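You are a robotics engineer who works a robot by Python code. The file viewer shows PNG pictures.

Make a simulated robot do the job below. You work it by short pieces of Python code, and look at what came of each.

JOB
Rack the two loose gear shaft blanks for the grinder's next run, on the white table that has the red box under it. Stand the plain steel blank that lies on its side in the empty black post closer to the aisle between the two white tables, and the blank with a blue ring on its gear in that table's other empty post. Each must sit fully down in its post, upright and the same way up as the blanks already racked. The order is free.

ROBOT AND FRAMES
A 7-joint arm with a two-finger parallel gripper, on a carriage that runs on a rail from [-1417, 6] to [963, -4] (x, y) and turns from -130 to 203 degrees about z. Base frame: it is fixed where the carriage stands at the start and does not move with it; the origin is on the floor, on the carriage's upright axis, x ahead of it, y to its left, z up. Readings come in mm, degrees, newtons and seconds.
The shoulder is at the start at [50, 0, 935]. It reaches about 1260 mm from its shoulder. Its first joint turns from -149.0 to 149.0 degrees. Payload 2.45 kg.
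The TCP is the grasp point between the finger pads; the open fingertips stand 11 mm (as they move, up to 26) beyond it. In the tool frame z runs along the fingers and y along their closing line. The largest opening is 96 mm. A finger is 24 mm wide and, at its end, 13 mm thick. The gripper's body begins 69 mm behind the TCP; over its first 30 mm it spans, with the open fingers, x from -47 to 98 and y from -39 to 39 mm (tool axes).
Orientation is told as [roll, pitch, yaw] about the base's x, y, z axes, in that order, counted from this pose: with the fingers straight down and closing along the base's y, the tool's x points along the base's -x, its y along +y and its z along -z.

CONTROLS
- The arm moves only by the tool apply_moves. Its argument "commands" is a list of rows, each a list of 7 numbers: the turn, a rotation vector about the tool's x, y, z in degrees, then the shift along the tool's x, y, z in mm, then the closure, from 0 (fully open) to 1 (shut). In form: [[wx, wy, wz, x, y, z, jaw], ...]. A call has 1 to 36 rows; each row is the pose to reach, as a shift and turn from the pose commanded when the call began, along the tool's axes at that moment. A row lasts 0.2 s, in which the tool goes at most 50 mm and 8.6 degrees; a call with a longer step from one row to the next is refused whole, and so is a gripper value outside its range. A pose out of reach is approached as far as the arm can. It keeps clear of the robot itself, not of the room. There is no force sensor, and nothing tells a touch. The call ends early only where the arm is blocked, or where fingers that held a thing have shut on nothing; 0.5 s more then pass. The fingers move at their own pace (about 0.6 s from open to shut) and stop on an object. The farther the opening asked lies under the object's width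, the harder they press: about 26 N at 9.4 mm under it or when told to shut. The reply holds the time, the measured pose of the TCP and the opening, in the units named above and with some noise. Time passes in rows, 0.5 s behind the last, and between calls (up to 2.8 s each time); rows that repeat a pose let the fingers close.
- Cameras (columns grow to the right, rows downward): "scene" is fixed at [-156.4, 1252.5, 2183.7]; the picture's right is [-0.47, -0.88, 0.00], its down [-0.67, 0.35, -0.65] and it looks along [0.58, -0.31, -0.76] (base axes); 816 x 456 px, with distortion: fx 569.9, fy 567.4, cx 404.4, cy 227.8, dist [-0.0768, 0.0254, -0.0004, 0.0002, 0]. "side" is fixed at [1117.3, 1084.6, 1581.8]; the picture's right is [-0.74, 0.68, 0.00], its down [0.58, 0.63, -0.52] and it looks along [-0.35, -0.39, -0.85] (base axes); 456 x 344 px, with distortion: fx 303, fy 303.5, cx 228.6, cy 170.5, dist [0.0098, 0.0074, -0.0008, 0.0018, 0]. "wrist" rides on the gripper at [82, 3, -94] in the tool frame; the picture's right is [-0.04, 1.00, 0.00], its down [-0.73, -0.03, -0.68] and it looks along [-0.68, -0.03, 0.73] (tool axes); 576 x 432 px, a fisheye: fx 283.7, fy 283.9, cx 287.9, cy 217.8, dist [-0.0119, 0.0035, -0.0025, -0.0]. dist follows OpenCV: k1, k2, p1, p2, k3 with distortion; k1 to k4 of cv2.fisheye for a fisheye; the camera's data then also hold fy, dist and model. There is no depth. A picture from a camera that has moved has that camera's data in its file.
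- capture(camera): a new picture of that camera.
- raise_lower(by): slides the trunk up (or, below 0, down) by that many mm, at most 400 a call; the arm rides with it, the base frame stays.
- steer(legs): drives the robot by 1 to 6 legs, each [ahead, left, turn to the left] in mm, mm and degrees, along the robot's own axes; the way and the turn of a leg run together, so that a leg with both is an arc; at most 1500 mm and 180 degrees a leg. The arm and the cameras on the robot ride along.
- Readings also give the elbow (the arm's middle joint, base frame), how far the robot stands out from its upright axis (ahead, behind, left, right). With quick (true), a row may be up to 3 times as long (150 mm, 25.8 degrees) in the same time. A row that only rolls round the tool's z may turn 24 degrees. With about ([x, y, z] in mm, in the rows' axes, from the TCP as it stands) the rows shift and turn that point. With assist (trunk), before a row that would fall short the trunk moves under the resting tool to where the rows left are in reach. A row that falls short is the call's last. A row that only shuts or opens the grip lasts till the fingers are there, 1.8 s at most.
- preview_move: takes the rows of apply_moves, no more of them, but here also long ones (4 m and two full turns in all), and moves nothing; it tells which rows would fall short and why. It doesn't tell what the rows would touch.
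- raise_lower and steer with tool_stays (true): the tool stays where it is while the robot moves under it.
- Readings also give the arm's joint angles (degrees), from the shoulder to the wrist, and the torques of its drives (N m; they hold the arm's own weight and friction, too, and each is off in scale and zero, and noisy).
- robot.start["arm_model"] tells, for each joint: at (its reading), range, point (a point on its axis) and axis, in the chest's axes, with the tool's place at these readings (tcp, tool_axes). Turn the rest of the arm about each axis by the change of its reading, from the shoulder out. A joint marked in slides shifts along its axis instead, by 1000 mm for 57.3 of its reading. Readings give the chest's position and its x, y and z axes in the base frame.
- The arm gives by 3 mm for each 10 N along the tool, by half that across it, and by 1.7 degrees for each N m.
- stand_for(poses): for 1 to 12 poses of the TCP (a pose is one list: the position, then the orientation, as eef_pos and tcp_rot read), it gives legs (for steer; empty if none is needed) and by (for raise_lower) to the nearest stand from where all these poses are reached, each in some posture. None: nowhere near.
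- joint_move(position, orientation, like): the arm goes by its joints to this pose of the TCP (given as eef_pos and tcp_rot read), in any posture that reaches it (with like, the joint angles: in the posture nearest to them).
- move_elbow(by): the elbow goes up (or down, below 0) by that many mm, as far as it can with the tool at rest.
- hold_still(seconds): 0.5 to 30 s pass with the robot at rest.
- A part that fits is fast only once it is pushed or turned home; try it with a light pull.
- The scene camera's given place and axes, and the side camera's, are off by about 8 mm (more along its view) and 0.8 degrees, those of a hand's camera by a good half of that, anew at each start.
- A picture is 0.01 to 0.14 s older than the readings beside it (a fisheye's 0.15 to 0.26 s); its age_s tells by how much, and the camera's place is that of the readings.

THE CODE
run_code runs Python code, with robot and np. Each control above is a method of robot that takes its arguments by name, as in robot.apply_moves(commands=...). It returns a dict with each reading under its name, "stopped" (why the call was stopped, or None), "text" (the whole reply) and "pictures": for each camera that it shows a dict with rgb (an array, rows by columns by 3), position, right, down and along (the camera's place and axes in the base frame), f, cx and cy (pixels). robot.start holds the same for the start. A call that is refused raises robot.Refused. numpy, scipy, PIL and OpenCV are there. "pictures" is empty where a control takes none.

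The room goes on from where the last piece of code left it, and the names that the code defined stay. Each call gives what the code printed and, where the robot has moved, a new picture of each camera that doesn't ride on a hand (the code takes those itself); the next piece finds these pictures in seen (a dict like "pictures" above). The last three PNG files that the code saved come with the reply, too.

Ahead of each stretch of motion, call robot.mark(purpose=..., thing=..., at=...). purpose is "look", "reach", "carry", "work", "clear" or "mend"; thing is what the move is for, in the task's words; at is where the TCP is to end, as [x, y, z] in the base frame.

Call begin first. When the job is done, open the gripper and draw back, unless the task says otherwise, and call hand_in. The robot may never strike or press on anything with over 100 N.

Request:
begin()

```text
The code runs in /workdir/runs/start0.
time_s: 0.0
eef_pos: [240.2, 720.7, 978.6]
tcp_rot: [0.0, -0.1, 0.0]
opening: 96.0
joint angles: [-75.3, 109.3, 7.9, 10.9, 0.0, -109.3, 75.3]
joint torques: [-0.48, 22.25, 11.0, 12.92, 0.04, 0.32, -0.06]
elbow: [217.1, 630.2, 1163.1]
trunk travel left (down, up): [-440.0, 270.0]
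robot x, y, heading: [0.1, 3.1, 0.0]
stands out: [1174.0, 1627.0, 790.0, 218.0]
chest position: [0.5, -0.1, 934.9]
chest axes: [[1.0, 0.0, 0.0], [0.0, 1.0, 0.0], [0.0, 0.0, 1.0]]
at 0 s; pictures: scene, side
```

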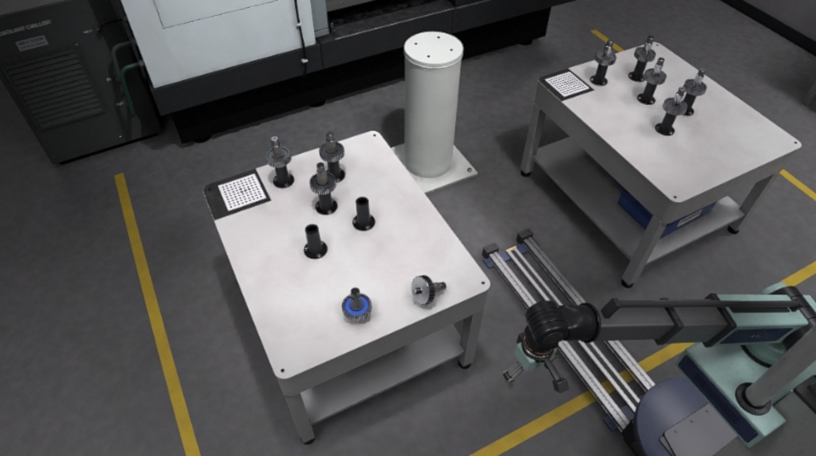

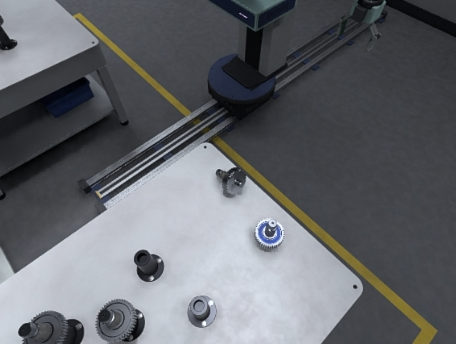

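```python
import cv2, json
from PIL import Image
s=robot.start
for k,v in s.items():
    if k!='pictures': print(k, ':', v)
for k,p in s['pictures'].items():
    print(k,{a:(b if a!='rgb' else b.shape) for a,b in p.items()})
def save(p,name,box=None,scale=1):
    im=p['rgb'] if isinstance(p,dict) else p
    if box is not None:
        x0,y0,x1,y1=box; im=im[y0:y1,x0:x1]
    im=cv2.resize(im,None,fx=scale,fy=scale,interpolation=cv2.INTER_CUBIC)
    Image.fromarray(im).save(name)
save(s['pictures']['scene'],'a.png',(190,110,510,400),4)
save(s['pictures']['side'],'b.png',None,3)
```

```text
stopped : None
text : time_s: 0.0
eef_pos: [240.2, 720.7, 978.6]
tcp_rot: [0.0, -0.1, 0.0]
opening: 96.0
joint angles: [-75.3, 109.3, 7.9, 10.9, 0.0, -109.3, 75.3]
joint torques: [-0.48, 22.25, 11.0, 12.92, 0.04, 0.32, -0.06]
elbow: [217.1, 630.2, 1163.1]
trunk travel left (down, up): [-440.0, 270.0]
robot x, y, heading: [0.1, 3.1, 0.0]
stands out: [1174.0, 1627.0, 790.0, 218.0]
chest position: [0.5, -0.1, 934.9]
chest axes: [[1.0, 0.0, 0.0], [0.0, 1.0, 0.0], [0.0, 0.0, 1.0]]
time_s : 0.0
eef_pos : [240.2, 720.7, 978.6]
tcp_rot : [0.0, -0.1, 0.0]
opening : 96.0
joint angles : [-75.3, 109.3, 7.9, 10.9, 0.0, -109.3, 75.3]
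joint torques : [-0.48, 22.25, 11.0, 12.92, 0.04, 0.32, -0.06]
elbow : [217.1, 630.2, 1163.1]
trunk travel left (down, up) : [-440.0, 270.0]
robot x, y, heading : [0.1, 3.1, 0.0]
stands out : [1174.0, 1627.0, 790.0, 218.0]
chest position : [0.5, -0.1, 934.9]
chest axes : [[1.0, 0.0, 0.0], [0.0, 1.0, 0.0], [0.0, 0.0, 1.0]]
arm_model : {'at': [-75.26, 109.26, 7.94, 10.94, -0.01, -109.26, 75.26], 'range': [[-147.0, 147.0], [38.0, 138.0], [0.0, 17.0], [0.0, 17.0], [-164.0, 164.0], [-115.0, 115.0], [-172.0, 172.0]], 'point': [[50.0, 0.0, -130.0], [50.0, 0.0, 0.0], [164.9, 436.9, 157.8], [215.6, 629.4, 227.4], [215.6, 629.4, 227.4], [239.6, 720.7, 260.4], [239.6, 720.7, 195.4]], 'axis': [[0.0, 0.0, -1.0], [0.9671, -0.2544, 0.0], [0.2401, 0.913, 0.3299], [0.2401, 0.913, 0.3299], [0.2401, 0.913, 0.3299], [0.9671, -0.2544, 0.0001], [0.0001, 0.0, -1.0]], 'slides': [False, False, True, True, False, False, False], 'tcp': [239.6, 720.8, 43.8], 'tool_axes': [[-1.0, 0.0, -0.0001], [0.0, 1.0, 0.0], [0.0001, 0.0, -1.0]]}
scene {'position': array([-156.4, 1252.5, 2183.7]), 'right': array([-0.4678, -0.8838,  0.    ]), 'down': array([-0.669 ,  0.3541, -0.6535]), 'along': array([ 0.5776, -0.3057, -0.7569]), 'f': 569.9, 'cx': 404.4, 'cy': 227.8, 'fy': 567.4, 'dist': array([-0.0768,  0.0254, -0.0004,  0.0002,  0.    ]), 'model': 'radial', 'age_s': 0.079, 'rgb': (456, 816, 3)}
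wrist {'position': array([ 157.9,  723.6, 1072.2]), 'right': array([ 0.039 ,  0.9992, -0.0017]), 'down': array([ 0.7334, -0.0275,  0.6793]), 'along': array([ 0.6787, -0.0278, -0.7339]), 'f': 283.7, 'cx': 287.9, 'cy': 217.8, 'fy': 283.9, 'dist': array([-0.0119,  0.0035, -0.0025, -0.    ]), 'model': 'fisheye', 'age_s': 0.203, 'rgb': (432, 576, 3)}
side {'position': array([1117.3, 1084.6, 1581.8]), 'right': array([-0.7372,  0.6757,  0.    ]), 'down': array([ 0.5757,  0.6281, -0.5235]), 'along': array([-0.3537, -0.3859, -0.852 ]), 'f': 303.0, 'cx': 228.6, 'cy': 170.5, 'fy': 303.5, 'dist': array([ 0.0098,  0.0074, -0.0008,  0.0018,  0.    ]), 'model': 'radial', 'age_s': 0.051, 'rgb': (344, 456, 3)}
at 0 s; pictures: a.png, b.png
```

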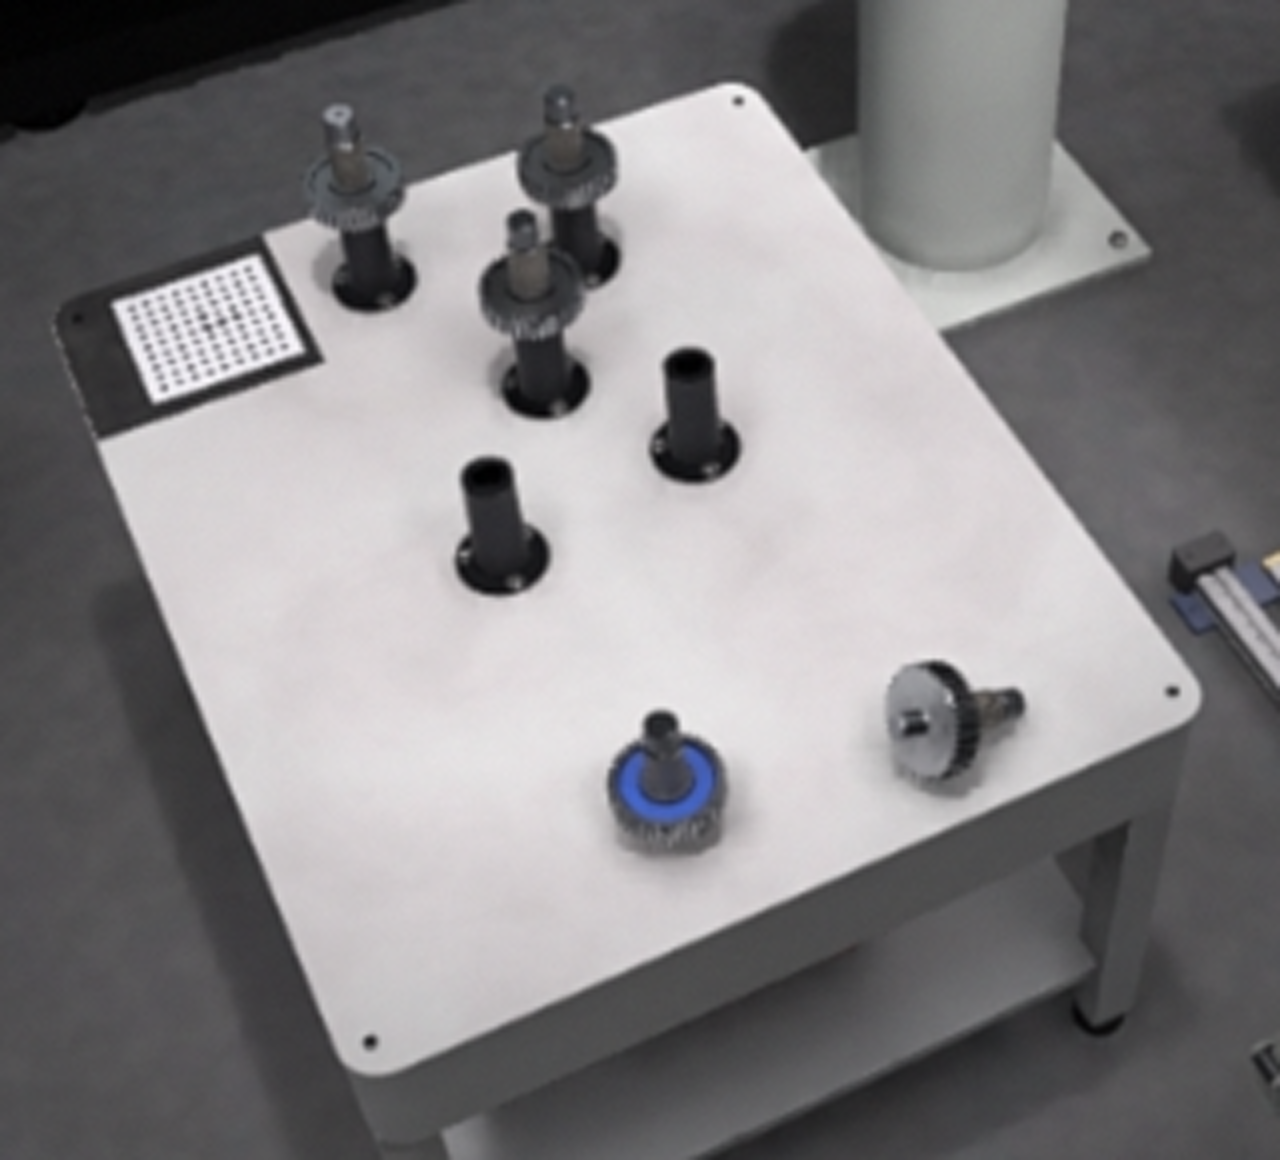

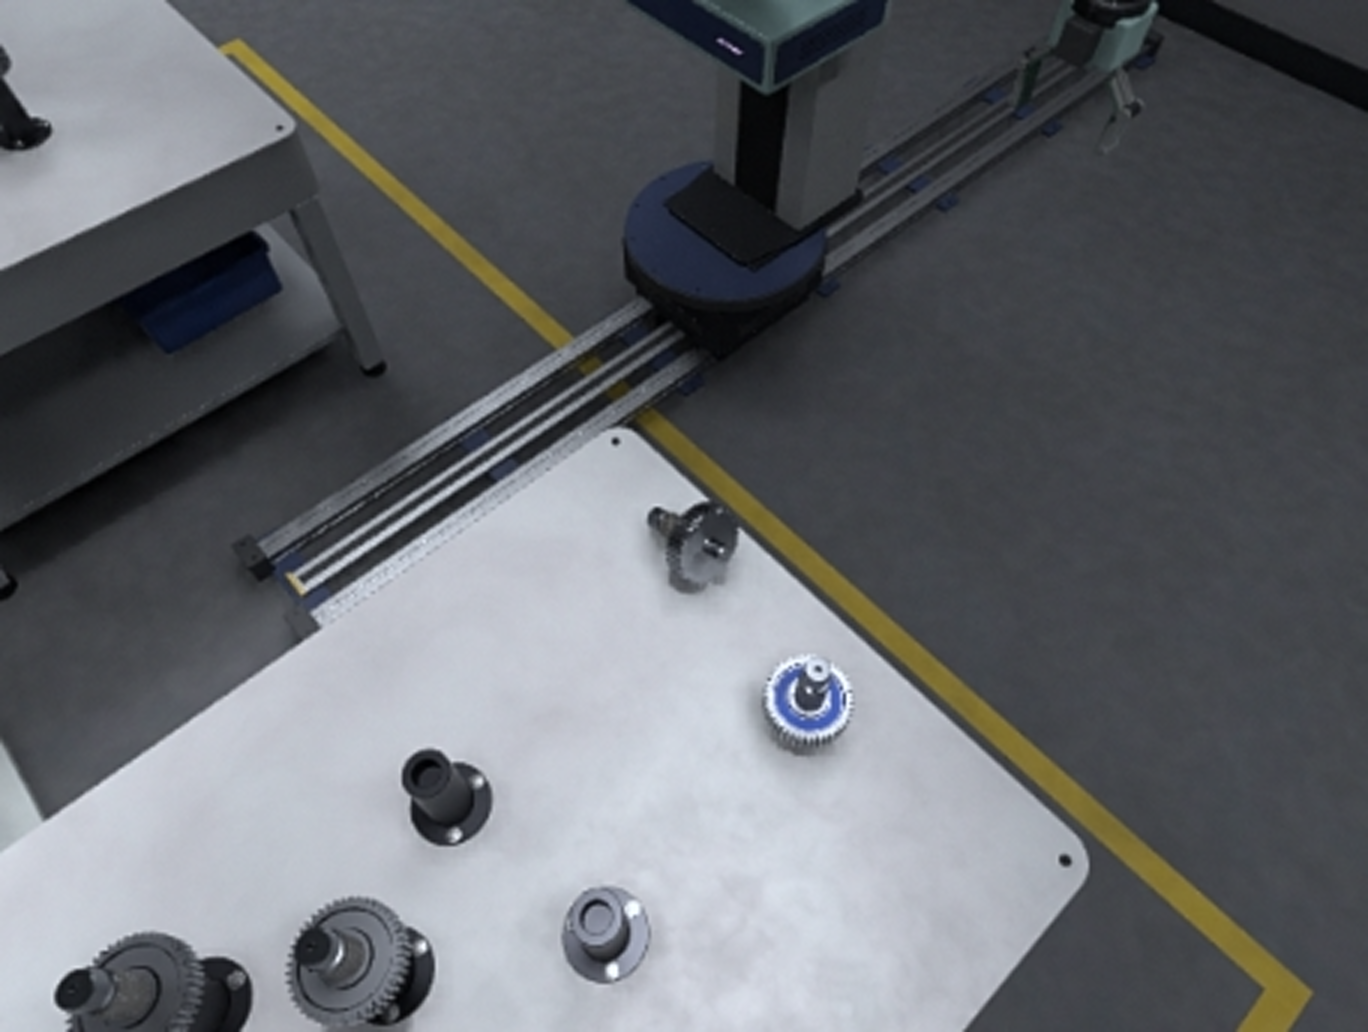

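```python
from scipy.spatial.transform import Rotation as Rot
from scipy.optimize import least_squares
np.set_printoptions(precision=2,suppress=True)
def Kmat(p): return np.array([[p['f'],0,p['cx']],[0,p['fy'],p['cy']],[0,0,1.]])
def Rcam(p): 
    R=np.array([p['right'],p['down'],p['along']]).T
    u,_,vt=np.linalg.svd(R); return u@vt
def ray(p,uv):
    uv=np.array(uv,float).reshape(-1,1,2)
    if p['model']=='fisheye': n=cv2.fisheye.undistortPoints(uv,Kmat(p),np.array(p['dist'],float))
    else: n=cv2.undistortPoints(uv,Kmat(p),np.array(p['dist'],float))
    n=n.reshape(-1,2); d=np.c_[n,np.ones(len(n))]@Rcam(p).T
    d/=np.linalg.norm(d,axis=1)[:,None]
    return d if len(d)>1 else d[0]
def proj(p,X):
    X=np.array(X,float).reshape(-1,3); c=(X-p['position'])@Rcam(p)
    if p['model']=='fisheye':
        r=np.hypot(c[:,0],c[:,1]); th=np.arctan2(r,c[:,2]); k=p['dist']
        td=th*(1+k[0]*th**2+k[1]*th**4+k[2]*th**6+k[3]*th**8)
        uv=np.c_[p['cx']+p['f']*td*c[:,0]/(r+1e-12),p['cy']+p['fy']*td*c[:,1]/(r+1e-12)]
    else:
        uv=cv2.projectPoints(c.reshape(-1,1,3),np.zeros(3),np.zeros(3),Kmat(p),np.array(p['dist'],float))[0].reshape(-1,2)
    return uv if len(uv)>1 else uv[0]
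def tri(obs):
    A=np.zeros((3,3));b=np.zeros(3)
    for p,uv in obs:
        d=ray(p,uv);M=np.eye(3)-np.outer(d,d);A+=M;b+=M@p['position']
    X=np.linalg.solve(A,b)
    return X,[np.linalg.norm(np.cross(X-p['position'],ray(p,uv))) for p,uv in obs]
def onz(p,uv,z):
    d=ray(p,uv); return p['position']+d*((z-p['position'][2])/d[...,2])[...,None]
def avg(cam,n=8):
    ps=[robot.capture(camera=cam)['pictures'][cam] for i in range(n)]
    p=dict(ps[-1]); p['rgb']=np.clip(np.mean([q['rgb'].astype(float) for q in ps],0)+.5,0,255).astype(np.uint8)
    for k in ['position','right','down','along']: p[k]=np.mean([q[k] for q in ps],0)
    return p
r=robot.capture(camera='scene'); print(r['text'])
S0=avg('scene');D0=avg('side');W0=avg('wrist',3)
print(robot.capture(camera='scene')['time_s'])
save(W0,'w.png',None,2)
save(S0,'a.png',(330,260,460,340),10)
save(D0,'b.png',(200,155,300,260),10)
```

```text
taken
Traceback (most recent call last):
  File "code2", line 40, in <module>
    print(robot.capture(camera='scene')['time_s'])
          ~~~~~~~~~~~~~~~~~~~~~~~~~~~~~^^^^^^^^^^
KeyError: 'time_s'
at 0 s; pictures: none, as the robot has not moved
```

```python
save(W0,'w.png',None,2)
save(S0,'a.png',(330,260,460,340),10)
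save(D0,'b.png',(200,155,300,260),10)
```

```text
at 0 s; pictures: w.png, a.png, b.png
```

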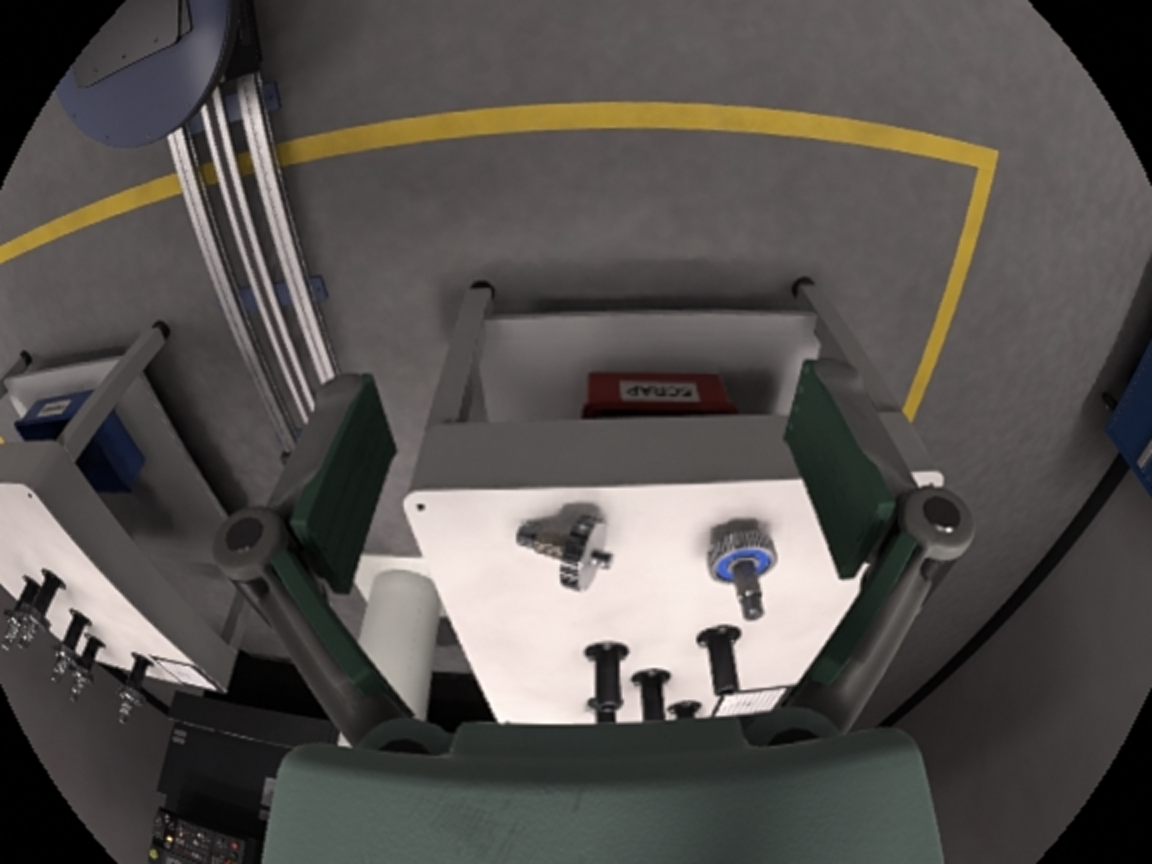

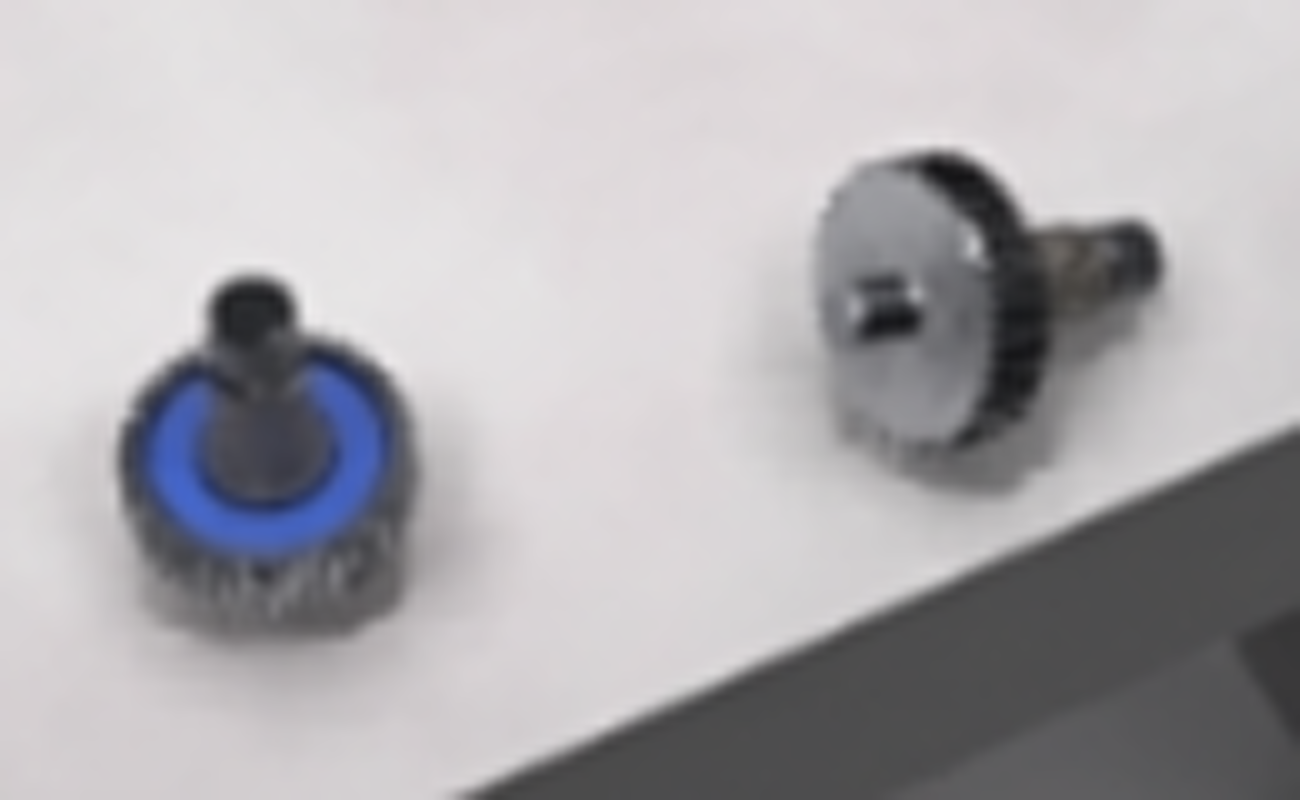

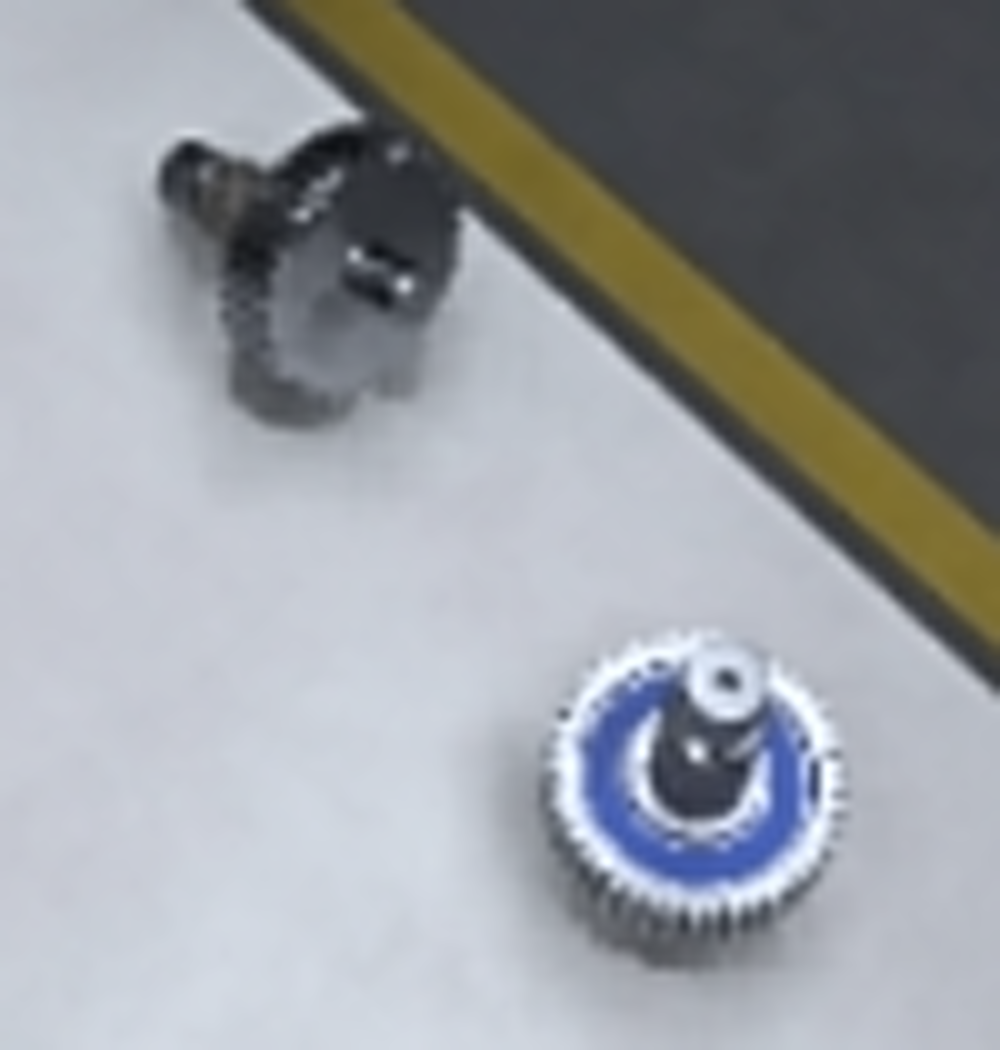

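```python
save(W0,'w.png',(250,240,400,370),8)
save(S0,'a.png',(255,125,385,265),8)
save(D0,'b.png',(80,240,230,344),9)
```

```text
at 0 s; pictures: w.png, a.png, b.png
```

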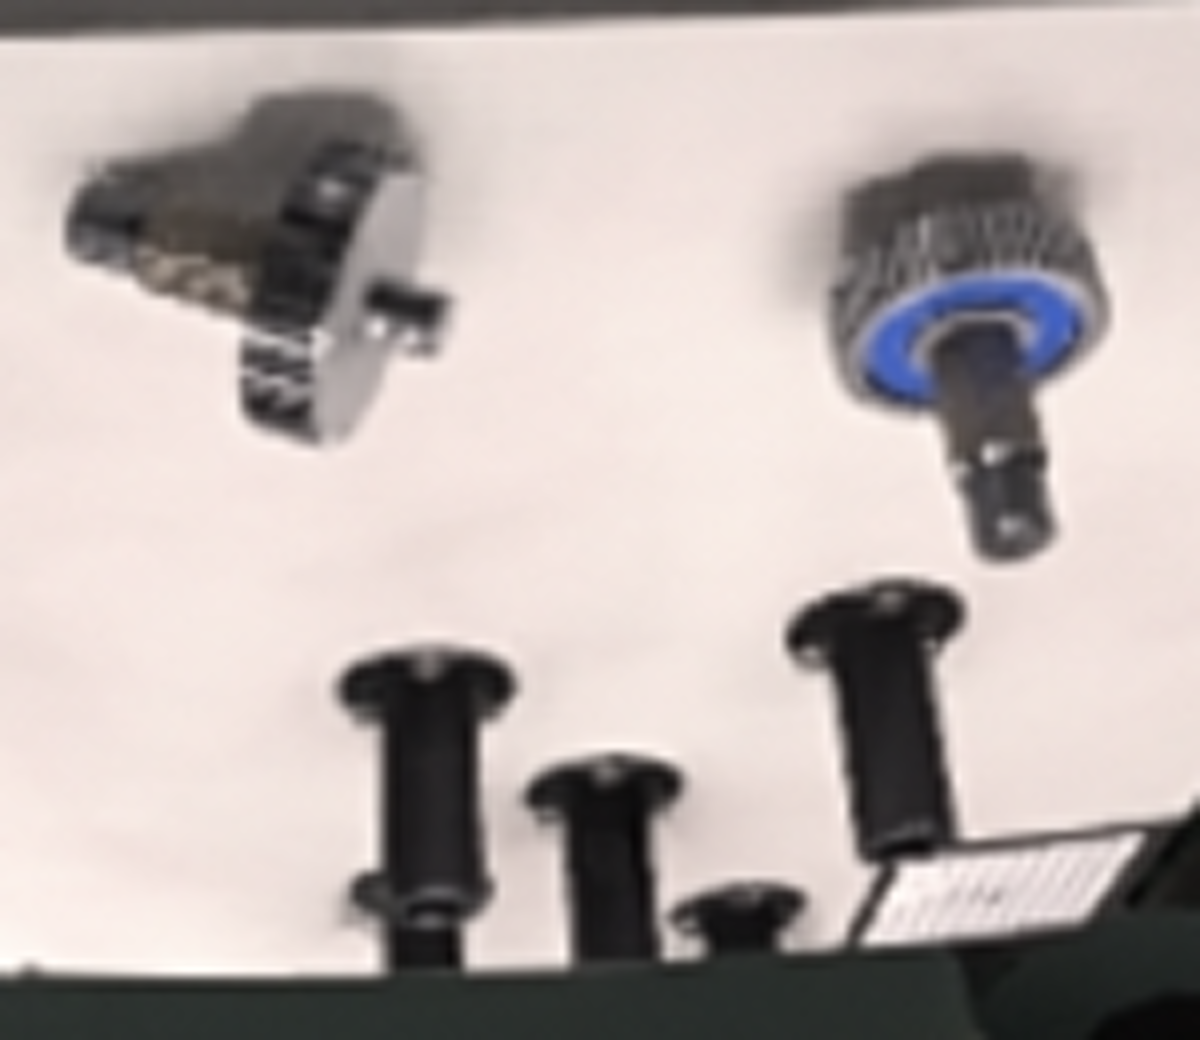

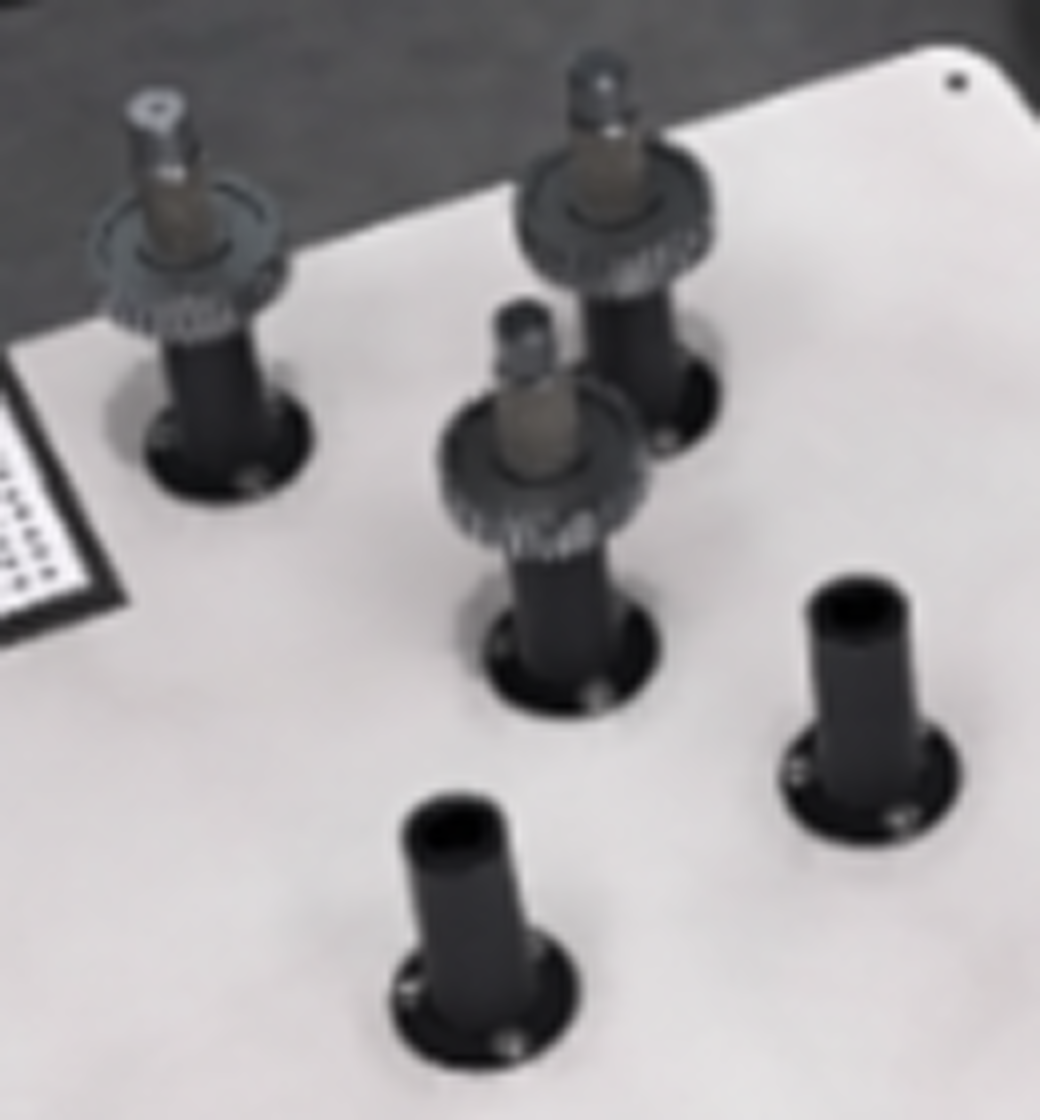

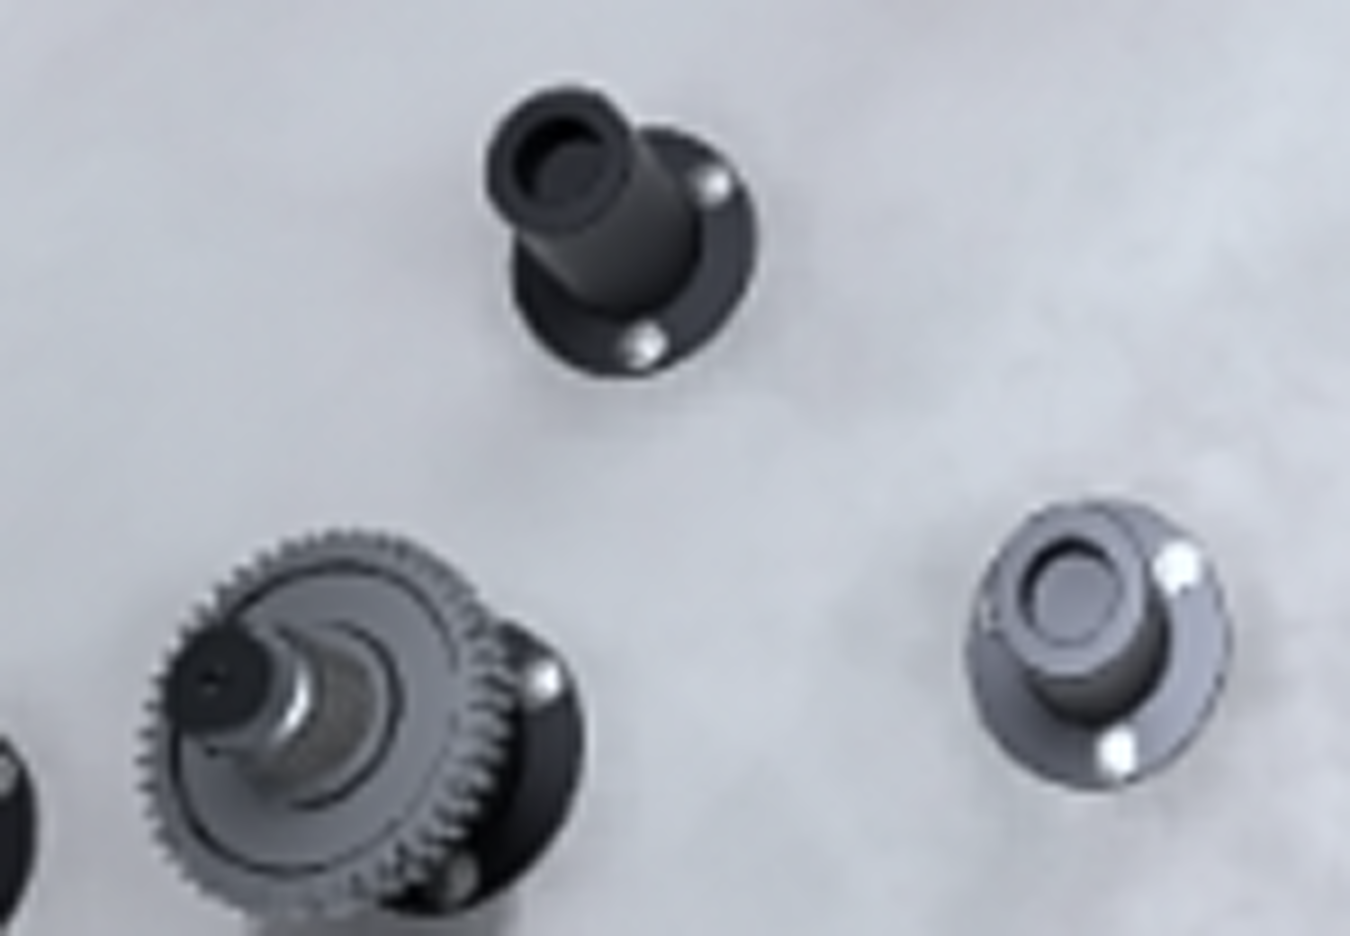

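```python
def px(x0,y0,sc): return lambda X,Y: (x0+(X+.5)/sc-.5,y0+(Y+.5)/sc-.5)
def blob(p,uv,r=4):
    g=p['rgb'].astype(float).mean(2);u,v=int(round(uv[0])),int(round(uv[1]))
    w=g[v-r:v+r+1,u-r:u+r+1];bg=np.median(w);m=np.clip(bg-w-12,0,None)
    yy,xx=np.mgrid[v-r:v+r+1,u-r:u+r+1];m[np.hypot(xx-uv[0],yy-uv[1])>r-.5]=0
    return ((m*xx).sum()/m.sum(),(m*yy).sum()/m.sum())
sa=px(190,110,4);sb=px(330,260,10);sc_=px(255,125,8)
da=px(0,0,3);db=px(200,155,10);dc=px(80,240,9)
wa=px(0,0,2);wb=px(250,240,8)
pts={
'h1':[(S0,blob(S0,sa(1172,691))),(D0,blob(D0,da(616,441))),(W0,blob(W0,wa(420,507)))],
'h2':[(S0,blob(S0,sa(370,1042))),(D0,blob(D0,da(1065,860)))],
'Atop':[(S0,sc_(858,608)),(D0,dc(560,162)),(W0,wb(436,910))],
'Btop':[(S0,sc_(455,832)),(D0,dc(1073,590)),(W0,wb(908,850))],
'Abase':[(S0,sc_(871,775)),(D0,dc(635,252)),(W0,wb(427,686))],
'Bbase':[(S0,sc_(485,995)),(D0,dc(1098,644)),(W0,wb(875,622))],
'Ctip':[(S0,sc_(523,320)),(D0,dc(213,682))],
'Cgear':[(S0,sc_(540,455)),(D0,dc(312,720))],
'bluetip':[(S0,sb(252,308)),(D0,db(726,682)),(W0,wb(1012,532))],
'bluering':[(S0,sb(266,452)),(D0,db(696,775)),(W0,wb(972,340))],
'stub':[(S0,sb(855,318)),(D0,db(408,290)),(W0,wb(440,322))],
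'face':[(S0,sb(905,305)),(D0,db(362,265)),(W0,wb(370,308))],
'tip':[(S0,sb(1140,255)),(D0,db(180,170)),(W0,wb(80,215))],
}
for k,o in pts.items():
    X,e=tri(o);print(k,X,np.array(e), tri(o[:2])[0])
```

```text
h1 [706.98 496.46 606.1 ] [0.45 0.46 0.28] [706.9  496.23 605.58]
h2 [ 711.82 1208.39  611.8 ] [1.75 1.75] [ 711.82 1208.39  611.8 ]
Atop [1137.77  740.19  722.77] [4.69 2.06 2.75] [1136.95  740.49  726.89]
Btop [1097.92  945.62  723.08] [4.25 1.45 3.13] [1096.85  945.82  729.49]
Abase [1139.    739.2   608.62] [4.73 1.85 3.09] [1137.78  740.14  614.85]
Bbase [1099.84  945.4   607.86] [5.55 1.61 4.39] [1098.43  945.74  617.43]
Ctip [1271.16  831.94  830.27] [2.69 2.69] [1271.16  831.94  830.27]
Cgear [1272.86  832.12  747.14] [1.75 1.75] [1272.86  832.12  747.14]
bluetip [793.07 922.12 731.37] [3.84 1.29 3.78] [793.93 922.09 736.74]
bluering [793.   922.67 654.02] [2.23 1.16 2.37] [793.6  922.58 657.32]
stub [743.82 738.76 669.1 ] [1.67 1.39 3.04] [744.28 737.33 669.46]
face [745.79 718.02 661.18] [0.44 1.63 2.02] [746.09 717.13 661.57]
tip [751.16 624.12 618.27] [1.29 0.48 1.36] [751.41 624.37 620.11]
at 0 s; pictures: none, as the robot has not moved
```

```python
ps=[robot.capture(camera='wrist')['pictures']['wrist'] for i in range(6)]
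for p in ps: print(p['position'],np.round(p['along'],4).tolist(),np.round(p['right'],4).tolist())
R0=np.diag([-1.,1,-1])
def rpy2R(a): return Rot.from_euler('xyz',a,degrees=True).as_matrix()@R0
def R2rpy(R): return Rot.from_matrix(R@R0).as_euler('xyz',degrees=True)
def Rv(ax,deg): 
    ax=np.array(ax,float); return Rot.from_rotvec(ax/np.linalg.norm(ax)*np.radians(deg)).as_matrix()
AM=s['arm_model']
def fk(q,chest):
    R=np.eye(3);t=np.zeros(3)
    for i in range(7):
        a=np.array(AM['axis'][i]);p=np.array(AM['point'][i]);d=q[i]-AM['at'][i]
        if AM['slides'][i]: Ri=np.eye(3);ti=a*d*1000/57.3
        else: Ri=Rv(a,d);ti=p-Ri@p
        t=R@ti+t;R=R@Ri
    return R@np.array(AM['tcp'])+t+chest,R@np.array(AM['tool_axes']).T
def ik(P,R,chest,q0):
    def f(x):
        q=[x[0],x[1],x[2],x[2],x[3],x[4],x[5]];p,r=fk(q,chest)
        return np.r_[p-P,300*Rot.from_matrix(r@R.T).as_rotvec()]
    x=least_squares(f,[q0[0],q0[1],(q0[2]+q0[3])/2,q0[4],q0[5],q0[6]]).x
    return np.array([x[0],x[1],x[2],x[2],x[3],x[4],x[5]])
def Rtool(az,tilt): # tool x azimuth az when vertical; tilt>0: fingers lean toward tool x (camera on top)
    return Rv([0,0,1],az-180)@R0@Rv([0,1,0],tilt)
for cx in [620,660,700]:
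    ch=np.array([cx,0,935.]);print(cx)
    for n,P,R,q0 in [('blue',[793,922,715],Rtool(105,0),[-80,90,10,10,0,-90,150]),('Bhi',[1098,945,870],Rtool(105,0),[-80,90,10,10,0,-90,150]),('B',[1098,945,812],Rtool(105,0),[-80,90,10,10,0,-90,150]),
      ('ly',[748,670,640],Rtool(93.5,50),[-80,80,3,3,20,-30,150]),('A',[1138,740,790],Rtool(180,-64),[-70,90,8,8,-60,-80,90])]:
        print(n,ik(np.array(P),R,ch,q0),R[:,2])
```

```text
[ 157.9  723.6 1072.2] [0.6787, -0.0278, -0.7339] [0.039, 0.9992, -0.0017]
[ 157.9  723.6 1072.2] [0.6787, -0.0278, -0.7339] [0.039, 0.9992, -0.0017]
[ 157.9  723.6 1072.2] [0.6787, -0.0278, -0.7339] [0.039, 0.9992, -0.0017]
[ 157.9  723.6 1072.2] [0.6787, -0.0278, -0.7339] [0.039, 0.9992, -0.0017]
[ 157.9  723.6 1072.2] [0.6787, -0.0278, -0.7339] [0.039, 0.9992, -0.0017]
[ 157.9  723.6 1072.2] [0.6787, -0.0278, -0.7339] [0.039, 0.9992, -0.0017]
620
blue [-82.4   89.79  13.47  13.47  -0.   -89.79 157.41] [ 0.  0. -1.]
Bhi [-65.64  98.31  16.86  16.86  -0.   -98.31 140.64] [ 0.  0. -1.]
B [-65.64  95.15  16.66  16.66  -0.   -95.16 140.64] [ 0.  0. -1.]
ly [-80.1   73.08   2.16   2.16  24.02 -25.84 149.43] [-0.05  0.76 -0.64]
A [-69.72  86.37   9.47   9.47 -63.64 -70.21  84.22] [ 0.9   0.   -0.44]
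660
blue [-84.86  89.79  13.34  13.34  -0.   -89.79 159.86] [ 0.  0. -1.]
Bhi [-67.68  98.44  16.41  16.41  -0.   -98.44 142.68] [ 0.  0. -1.]
B [-67.68  95.23  16.21  16.21  -0.   -95.24 142.68] [ 0.  0. -1.]
ly [-84.56  72.91   2.01   2.01  16.88 -24.18 158.75] [-0.05  0.76 -0.64]
A [-72.5   86.31   9.1    9.1  -63.9  -72.67  85.57] [ 0.9   0.   -0.44]
700
blue [-87.33  89.79  13.27  13.27  -0.   -89.79 162.34] [ 0.  0. -1.]
Bhi [-69.79  98.56  16.    16.    -0.   -98.56 144.79] [ 0.  0. -1.]
B [-69.79  95.31  15.8   15.8   -0.   -95.31 144.79] [ 0.  0. -1.]
ly [-89.09  72.84   1.95   1.95   8.6  -23.16 169.24] [-0.05  0.76 -0.64]
A [-75.36  86.26   8.78   8.78 -64.09 -75.21  86.92] [ 0.9   0.   -0.44]
at 0 s; pictures: none, as the robot has not moved
```

```python
robot.mark(purpose='reach',thing='blank with a blue ring',at=[793,922,715])
r=robot.steer(legs=[[660,0,0]]);print(r['text'])
LOG=[dict(r=s,W=W0,S=S0,D=D0)]
def snap(r,n=4):
    e=dict(r={k:v for k,v in r.items() if k!='pictures'},W=avg('wrist',n),S=avg('scene',n),D=avg('side',n));LOG.append(e);print('snap',len(LOG)-1);return e
e=snap(r)
save(e['W'],'w.png',None,2)
```

```text
time_s: 3.5
eef_pos: [897.2, 719.7, 978.8]
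tcp_rot: [-0.1, 0.1, 0.2]
opening: 96.0
joint angles: [-75.2, 109.3, 7.9, 10.9, 0.0, -109.3, 75.3]
joint torques: [-1.39, 21.79, 10.92, 12.59, 0.01, 0.25, -0.06]
elbow: [876.0, 627.2, 1164.1]
trunk travel left (down, up): [-440.0, 270.0]
robot x, y, heading: [665.6, -4.8, 0.4]
stands out: [513.0, 2289.0, 790.0, 218.0]
chest position: [661.0, -1.9, 935.0]
chest axes: [[1.0, 0.0048, -0.0007], [-0.0048, 1.0, -0.0001], [0.0007, 0.0001, 1.0]]
snap 1
at 4 s; pictures: scene, side, w.png
```

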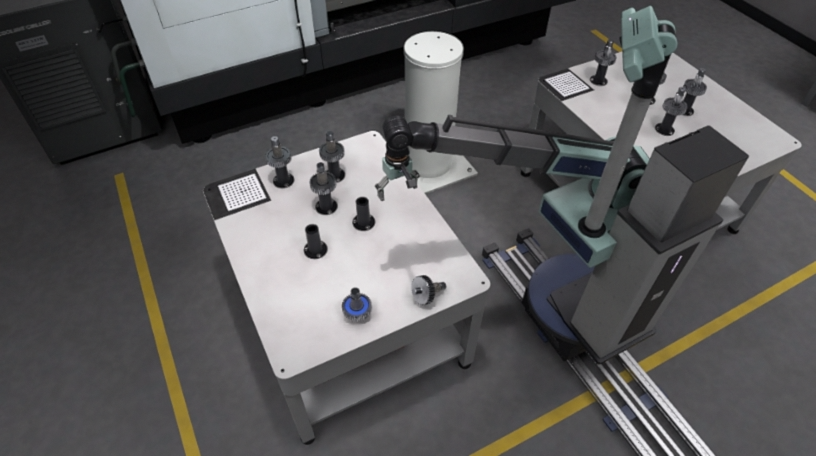

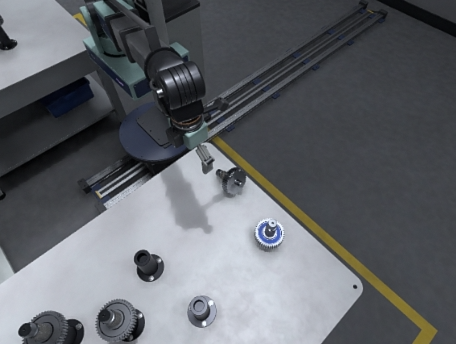

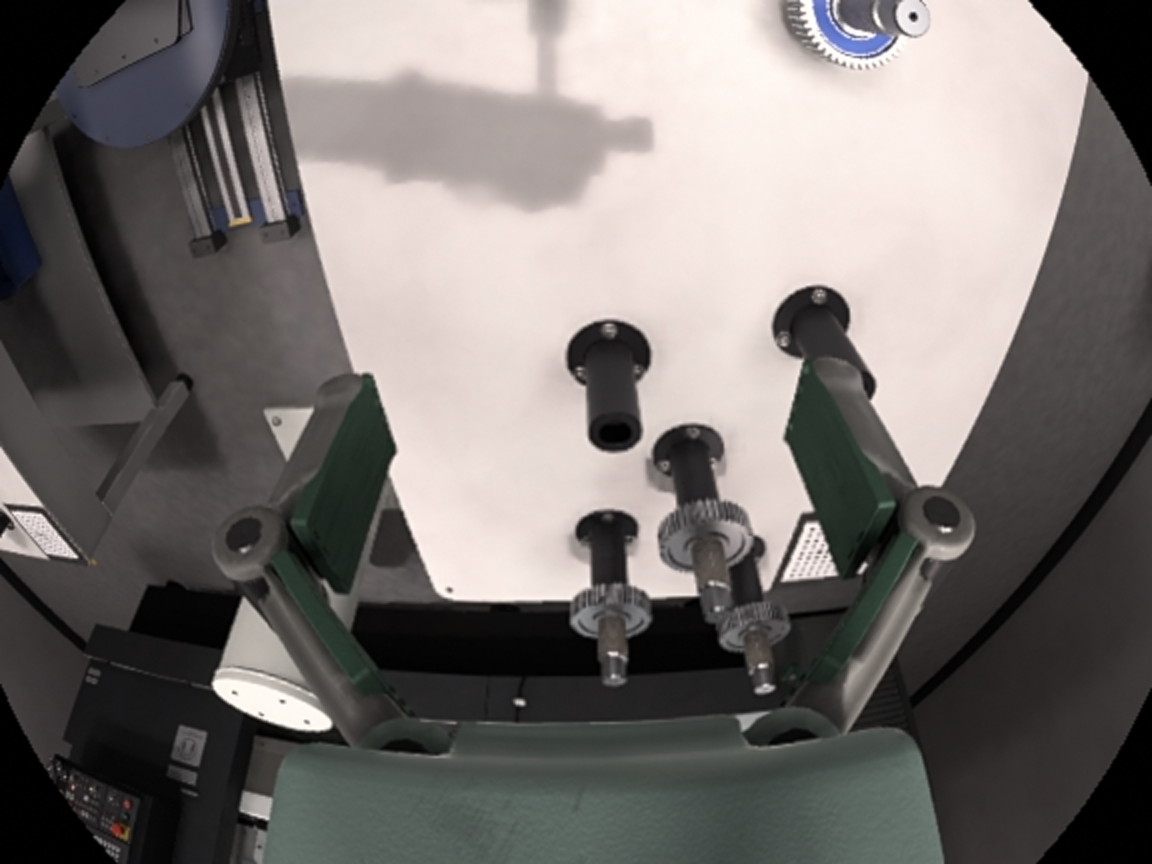

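```python
from scipy.spatial.transform import Slerp
CMD=dict(P=np.array(r['eef_pos'],float),R=rpy2R([0,0,0.25]),jaw=0.)
def rows_for(poses):
    out=[]
    for P,R,j in poses:
        w=Rot.from_matrix(CMD['R'].T@R).as_rotvec(degrees=True);t=CMD['R'].T@(np.array(P)-CMD['P'])
        out.append([*map(float,w),*map(float,t),float(j)])
    return out
def run(poses,**kw):
    r=robot.apply_moves(commands=rows_for(poses),**kw)
    CMD.update(P=np.array(poses[-1][0],float),R=poses[-1][1],jaw=poses[-1][2])
    print(r['text']);print('stopped',r['stopped'],'| err pos',np.array(r['eef_pos'])-CMD['P'],'rot',Rot.from_matrix(rpy2R(r['tcp_rot'])@CMD['R'].T).as_rotvec(degrees=True))
    return r
def ease(n):
    if n<3: return np.arange(1,n+1)/n
    w=np.ones(n);w[0]=w[-1]=.5;return np.cumsum(w)/w.sum()
def line(P,R=None,jaw=None,v=35,w=7,frm=None):
    P0,Ra,j0=frm if frm else (CMD['P'],CMD['R'],CMD['jaw'])
    R=Ra if R is None else R;jaw=j0 if jaw is None else jaw;P=np.array(P,float)
    rv=Rot.from_matrix(R@Ra.T).as_rotvec()
    n=int(np.ceil(max(np.linalg.norm(P-P0)/v,np.degrees(np.linalg.norm(rv))/w,1)))
    if n>=2:n+=1
    return [(P0+(P-P0)*u,Rot.from_rotvec(rv*u).as_matrix()@Ra,j0+(jaw-j0)*u) for u in ease(n)]
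r=run(line([838,835,880],Rtool(137,0)))
e=snap(r);save(e['W'],'w.png',None,2)
```

```text
time_s: 5.6
eef_pos: [837.8, 835.6, 880.0]
tcp_rot: [-0.1, -0.3, -43.0]
opening: 96.0
joint angles: [-81.1, 100.8, 10.1, 13.0, -0.1, -101.1, 124.4]
joint torques: [-1.28, 25.38, 5.22, 8.19, 0.07, 0.37, -0.15]
elbow: [821.8, 741.5, 1077.4]
joints allow a turn about the tool's z of: [40.0, -290.0]
trunk travel left (down, up): [-440.0, 270.0]
robot x, y, heading: [660.0, -2.0, 0.3]
stands out: [514.0, 2288.0, 922.0, 219.0]
chest position: [659.7, -2.6, 935.8]
chest axes: [[1.0, 0.0046, 0.0], [-0.0046, 1.0, 0.0], [0.0, 0.0, 1.0]]
stopped None | err pos [-0.2  0.6  0. ] rot [-0.28 -0.15 -0.  ]
snap 2
at 6 s; pictures: scene, side, w.png
```

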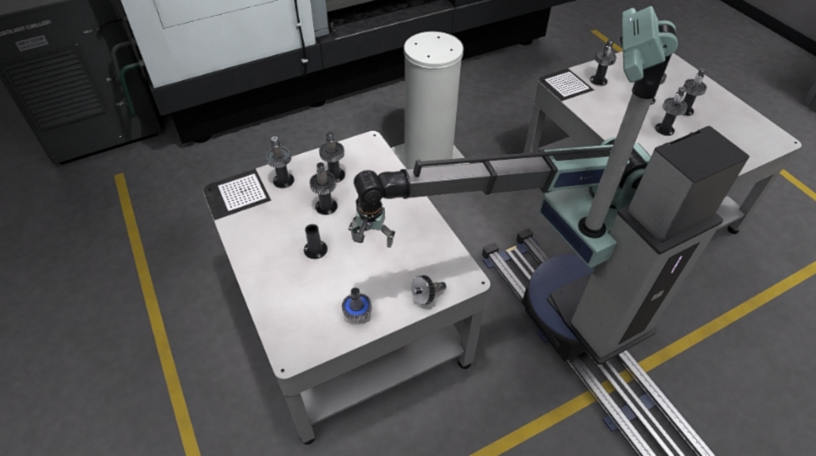

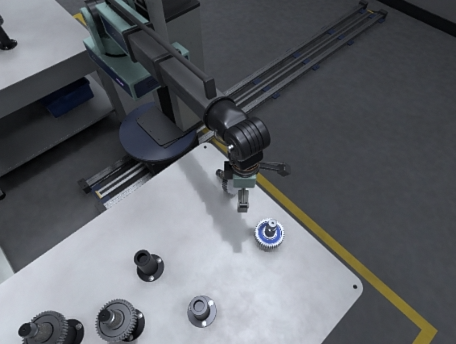

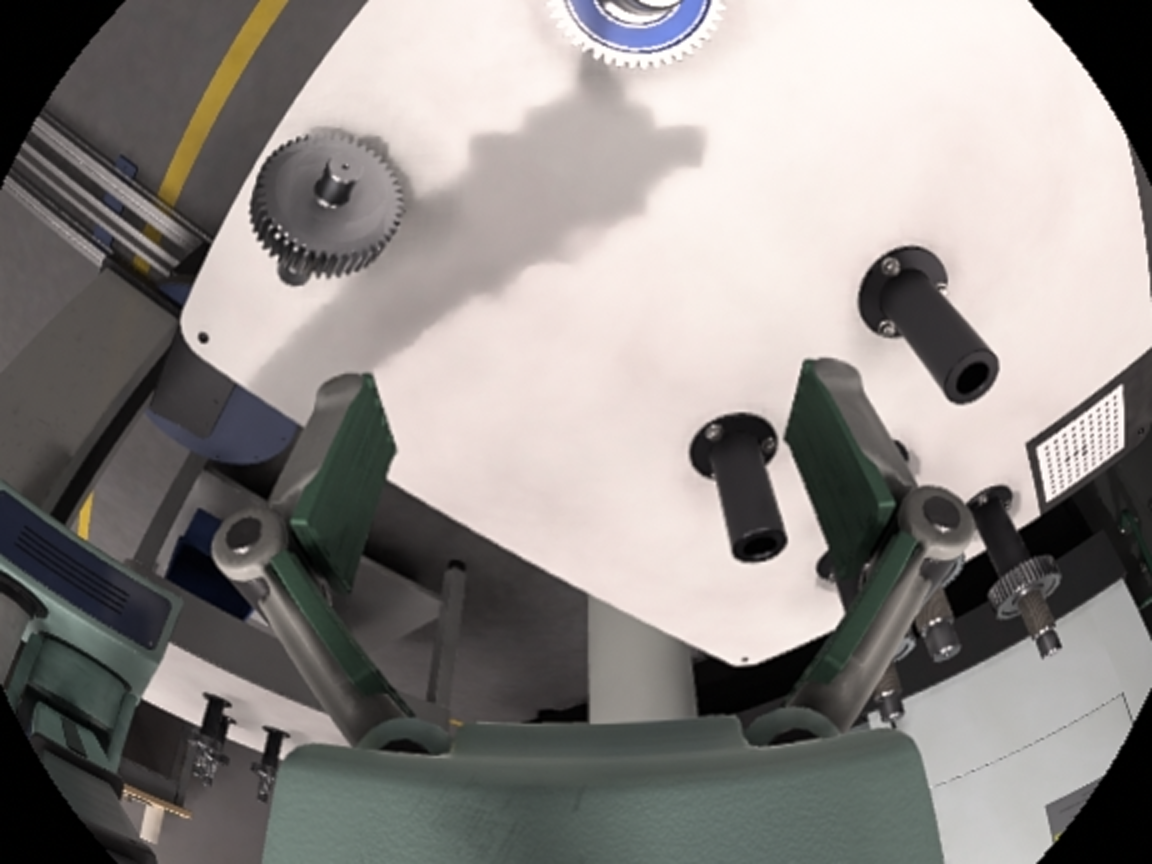

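```python
r=run(line([793,922,775],Rtool(105,0)))
e=snap(r);save(e['W'],'w.png',None,2)
```

```text
time_s: 7.3
eef_pos: [793.0, 923.0, 776.4]
tcp_rot: [-0.1, -0.1, -74.8]
opening: 96.0
joint angles: [-84.6, 93.6, 12.1, 14.9, 0.0, -93.6, 159.8]
joint torques: [-0.41, 27.72, -0.33, 3.86, 0.02, 0.43, -0.07]
elbow: [783.4, 822.2, 988.2]
joints allow a turn about the tool's z of: [10.0, -330.0]
trunk travel left (down, up): [-440.0, 270.0]
robot x, y, heading: [660.0, -2.0, 0.3]
stands out: [514.0, 2288.0, 1031.0, 219.0]
chest position: [659.7, -2.6, 935.8]
chest axes: [[1.0, 0.0046, 0.0], [-0.0046, 1.0, 0.0], [0.0, 0.0, 1.0]]
stopped None | err pos [0.  1.  1.4] rot [-0.12  0.07  0.2 ]
snap 3
at 7 s; pictures: scene, side, w.png
```

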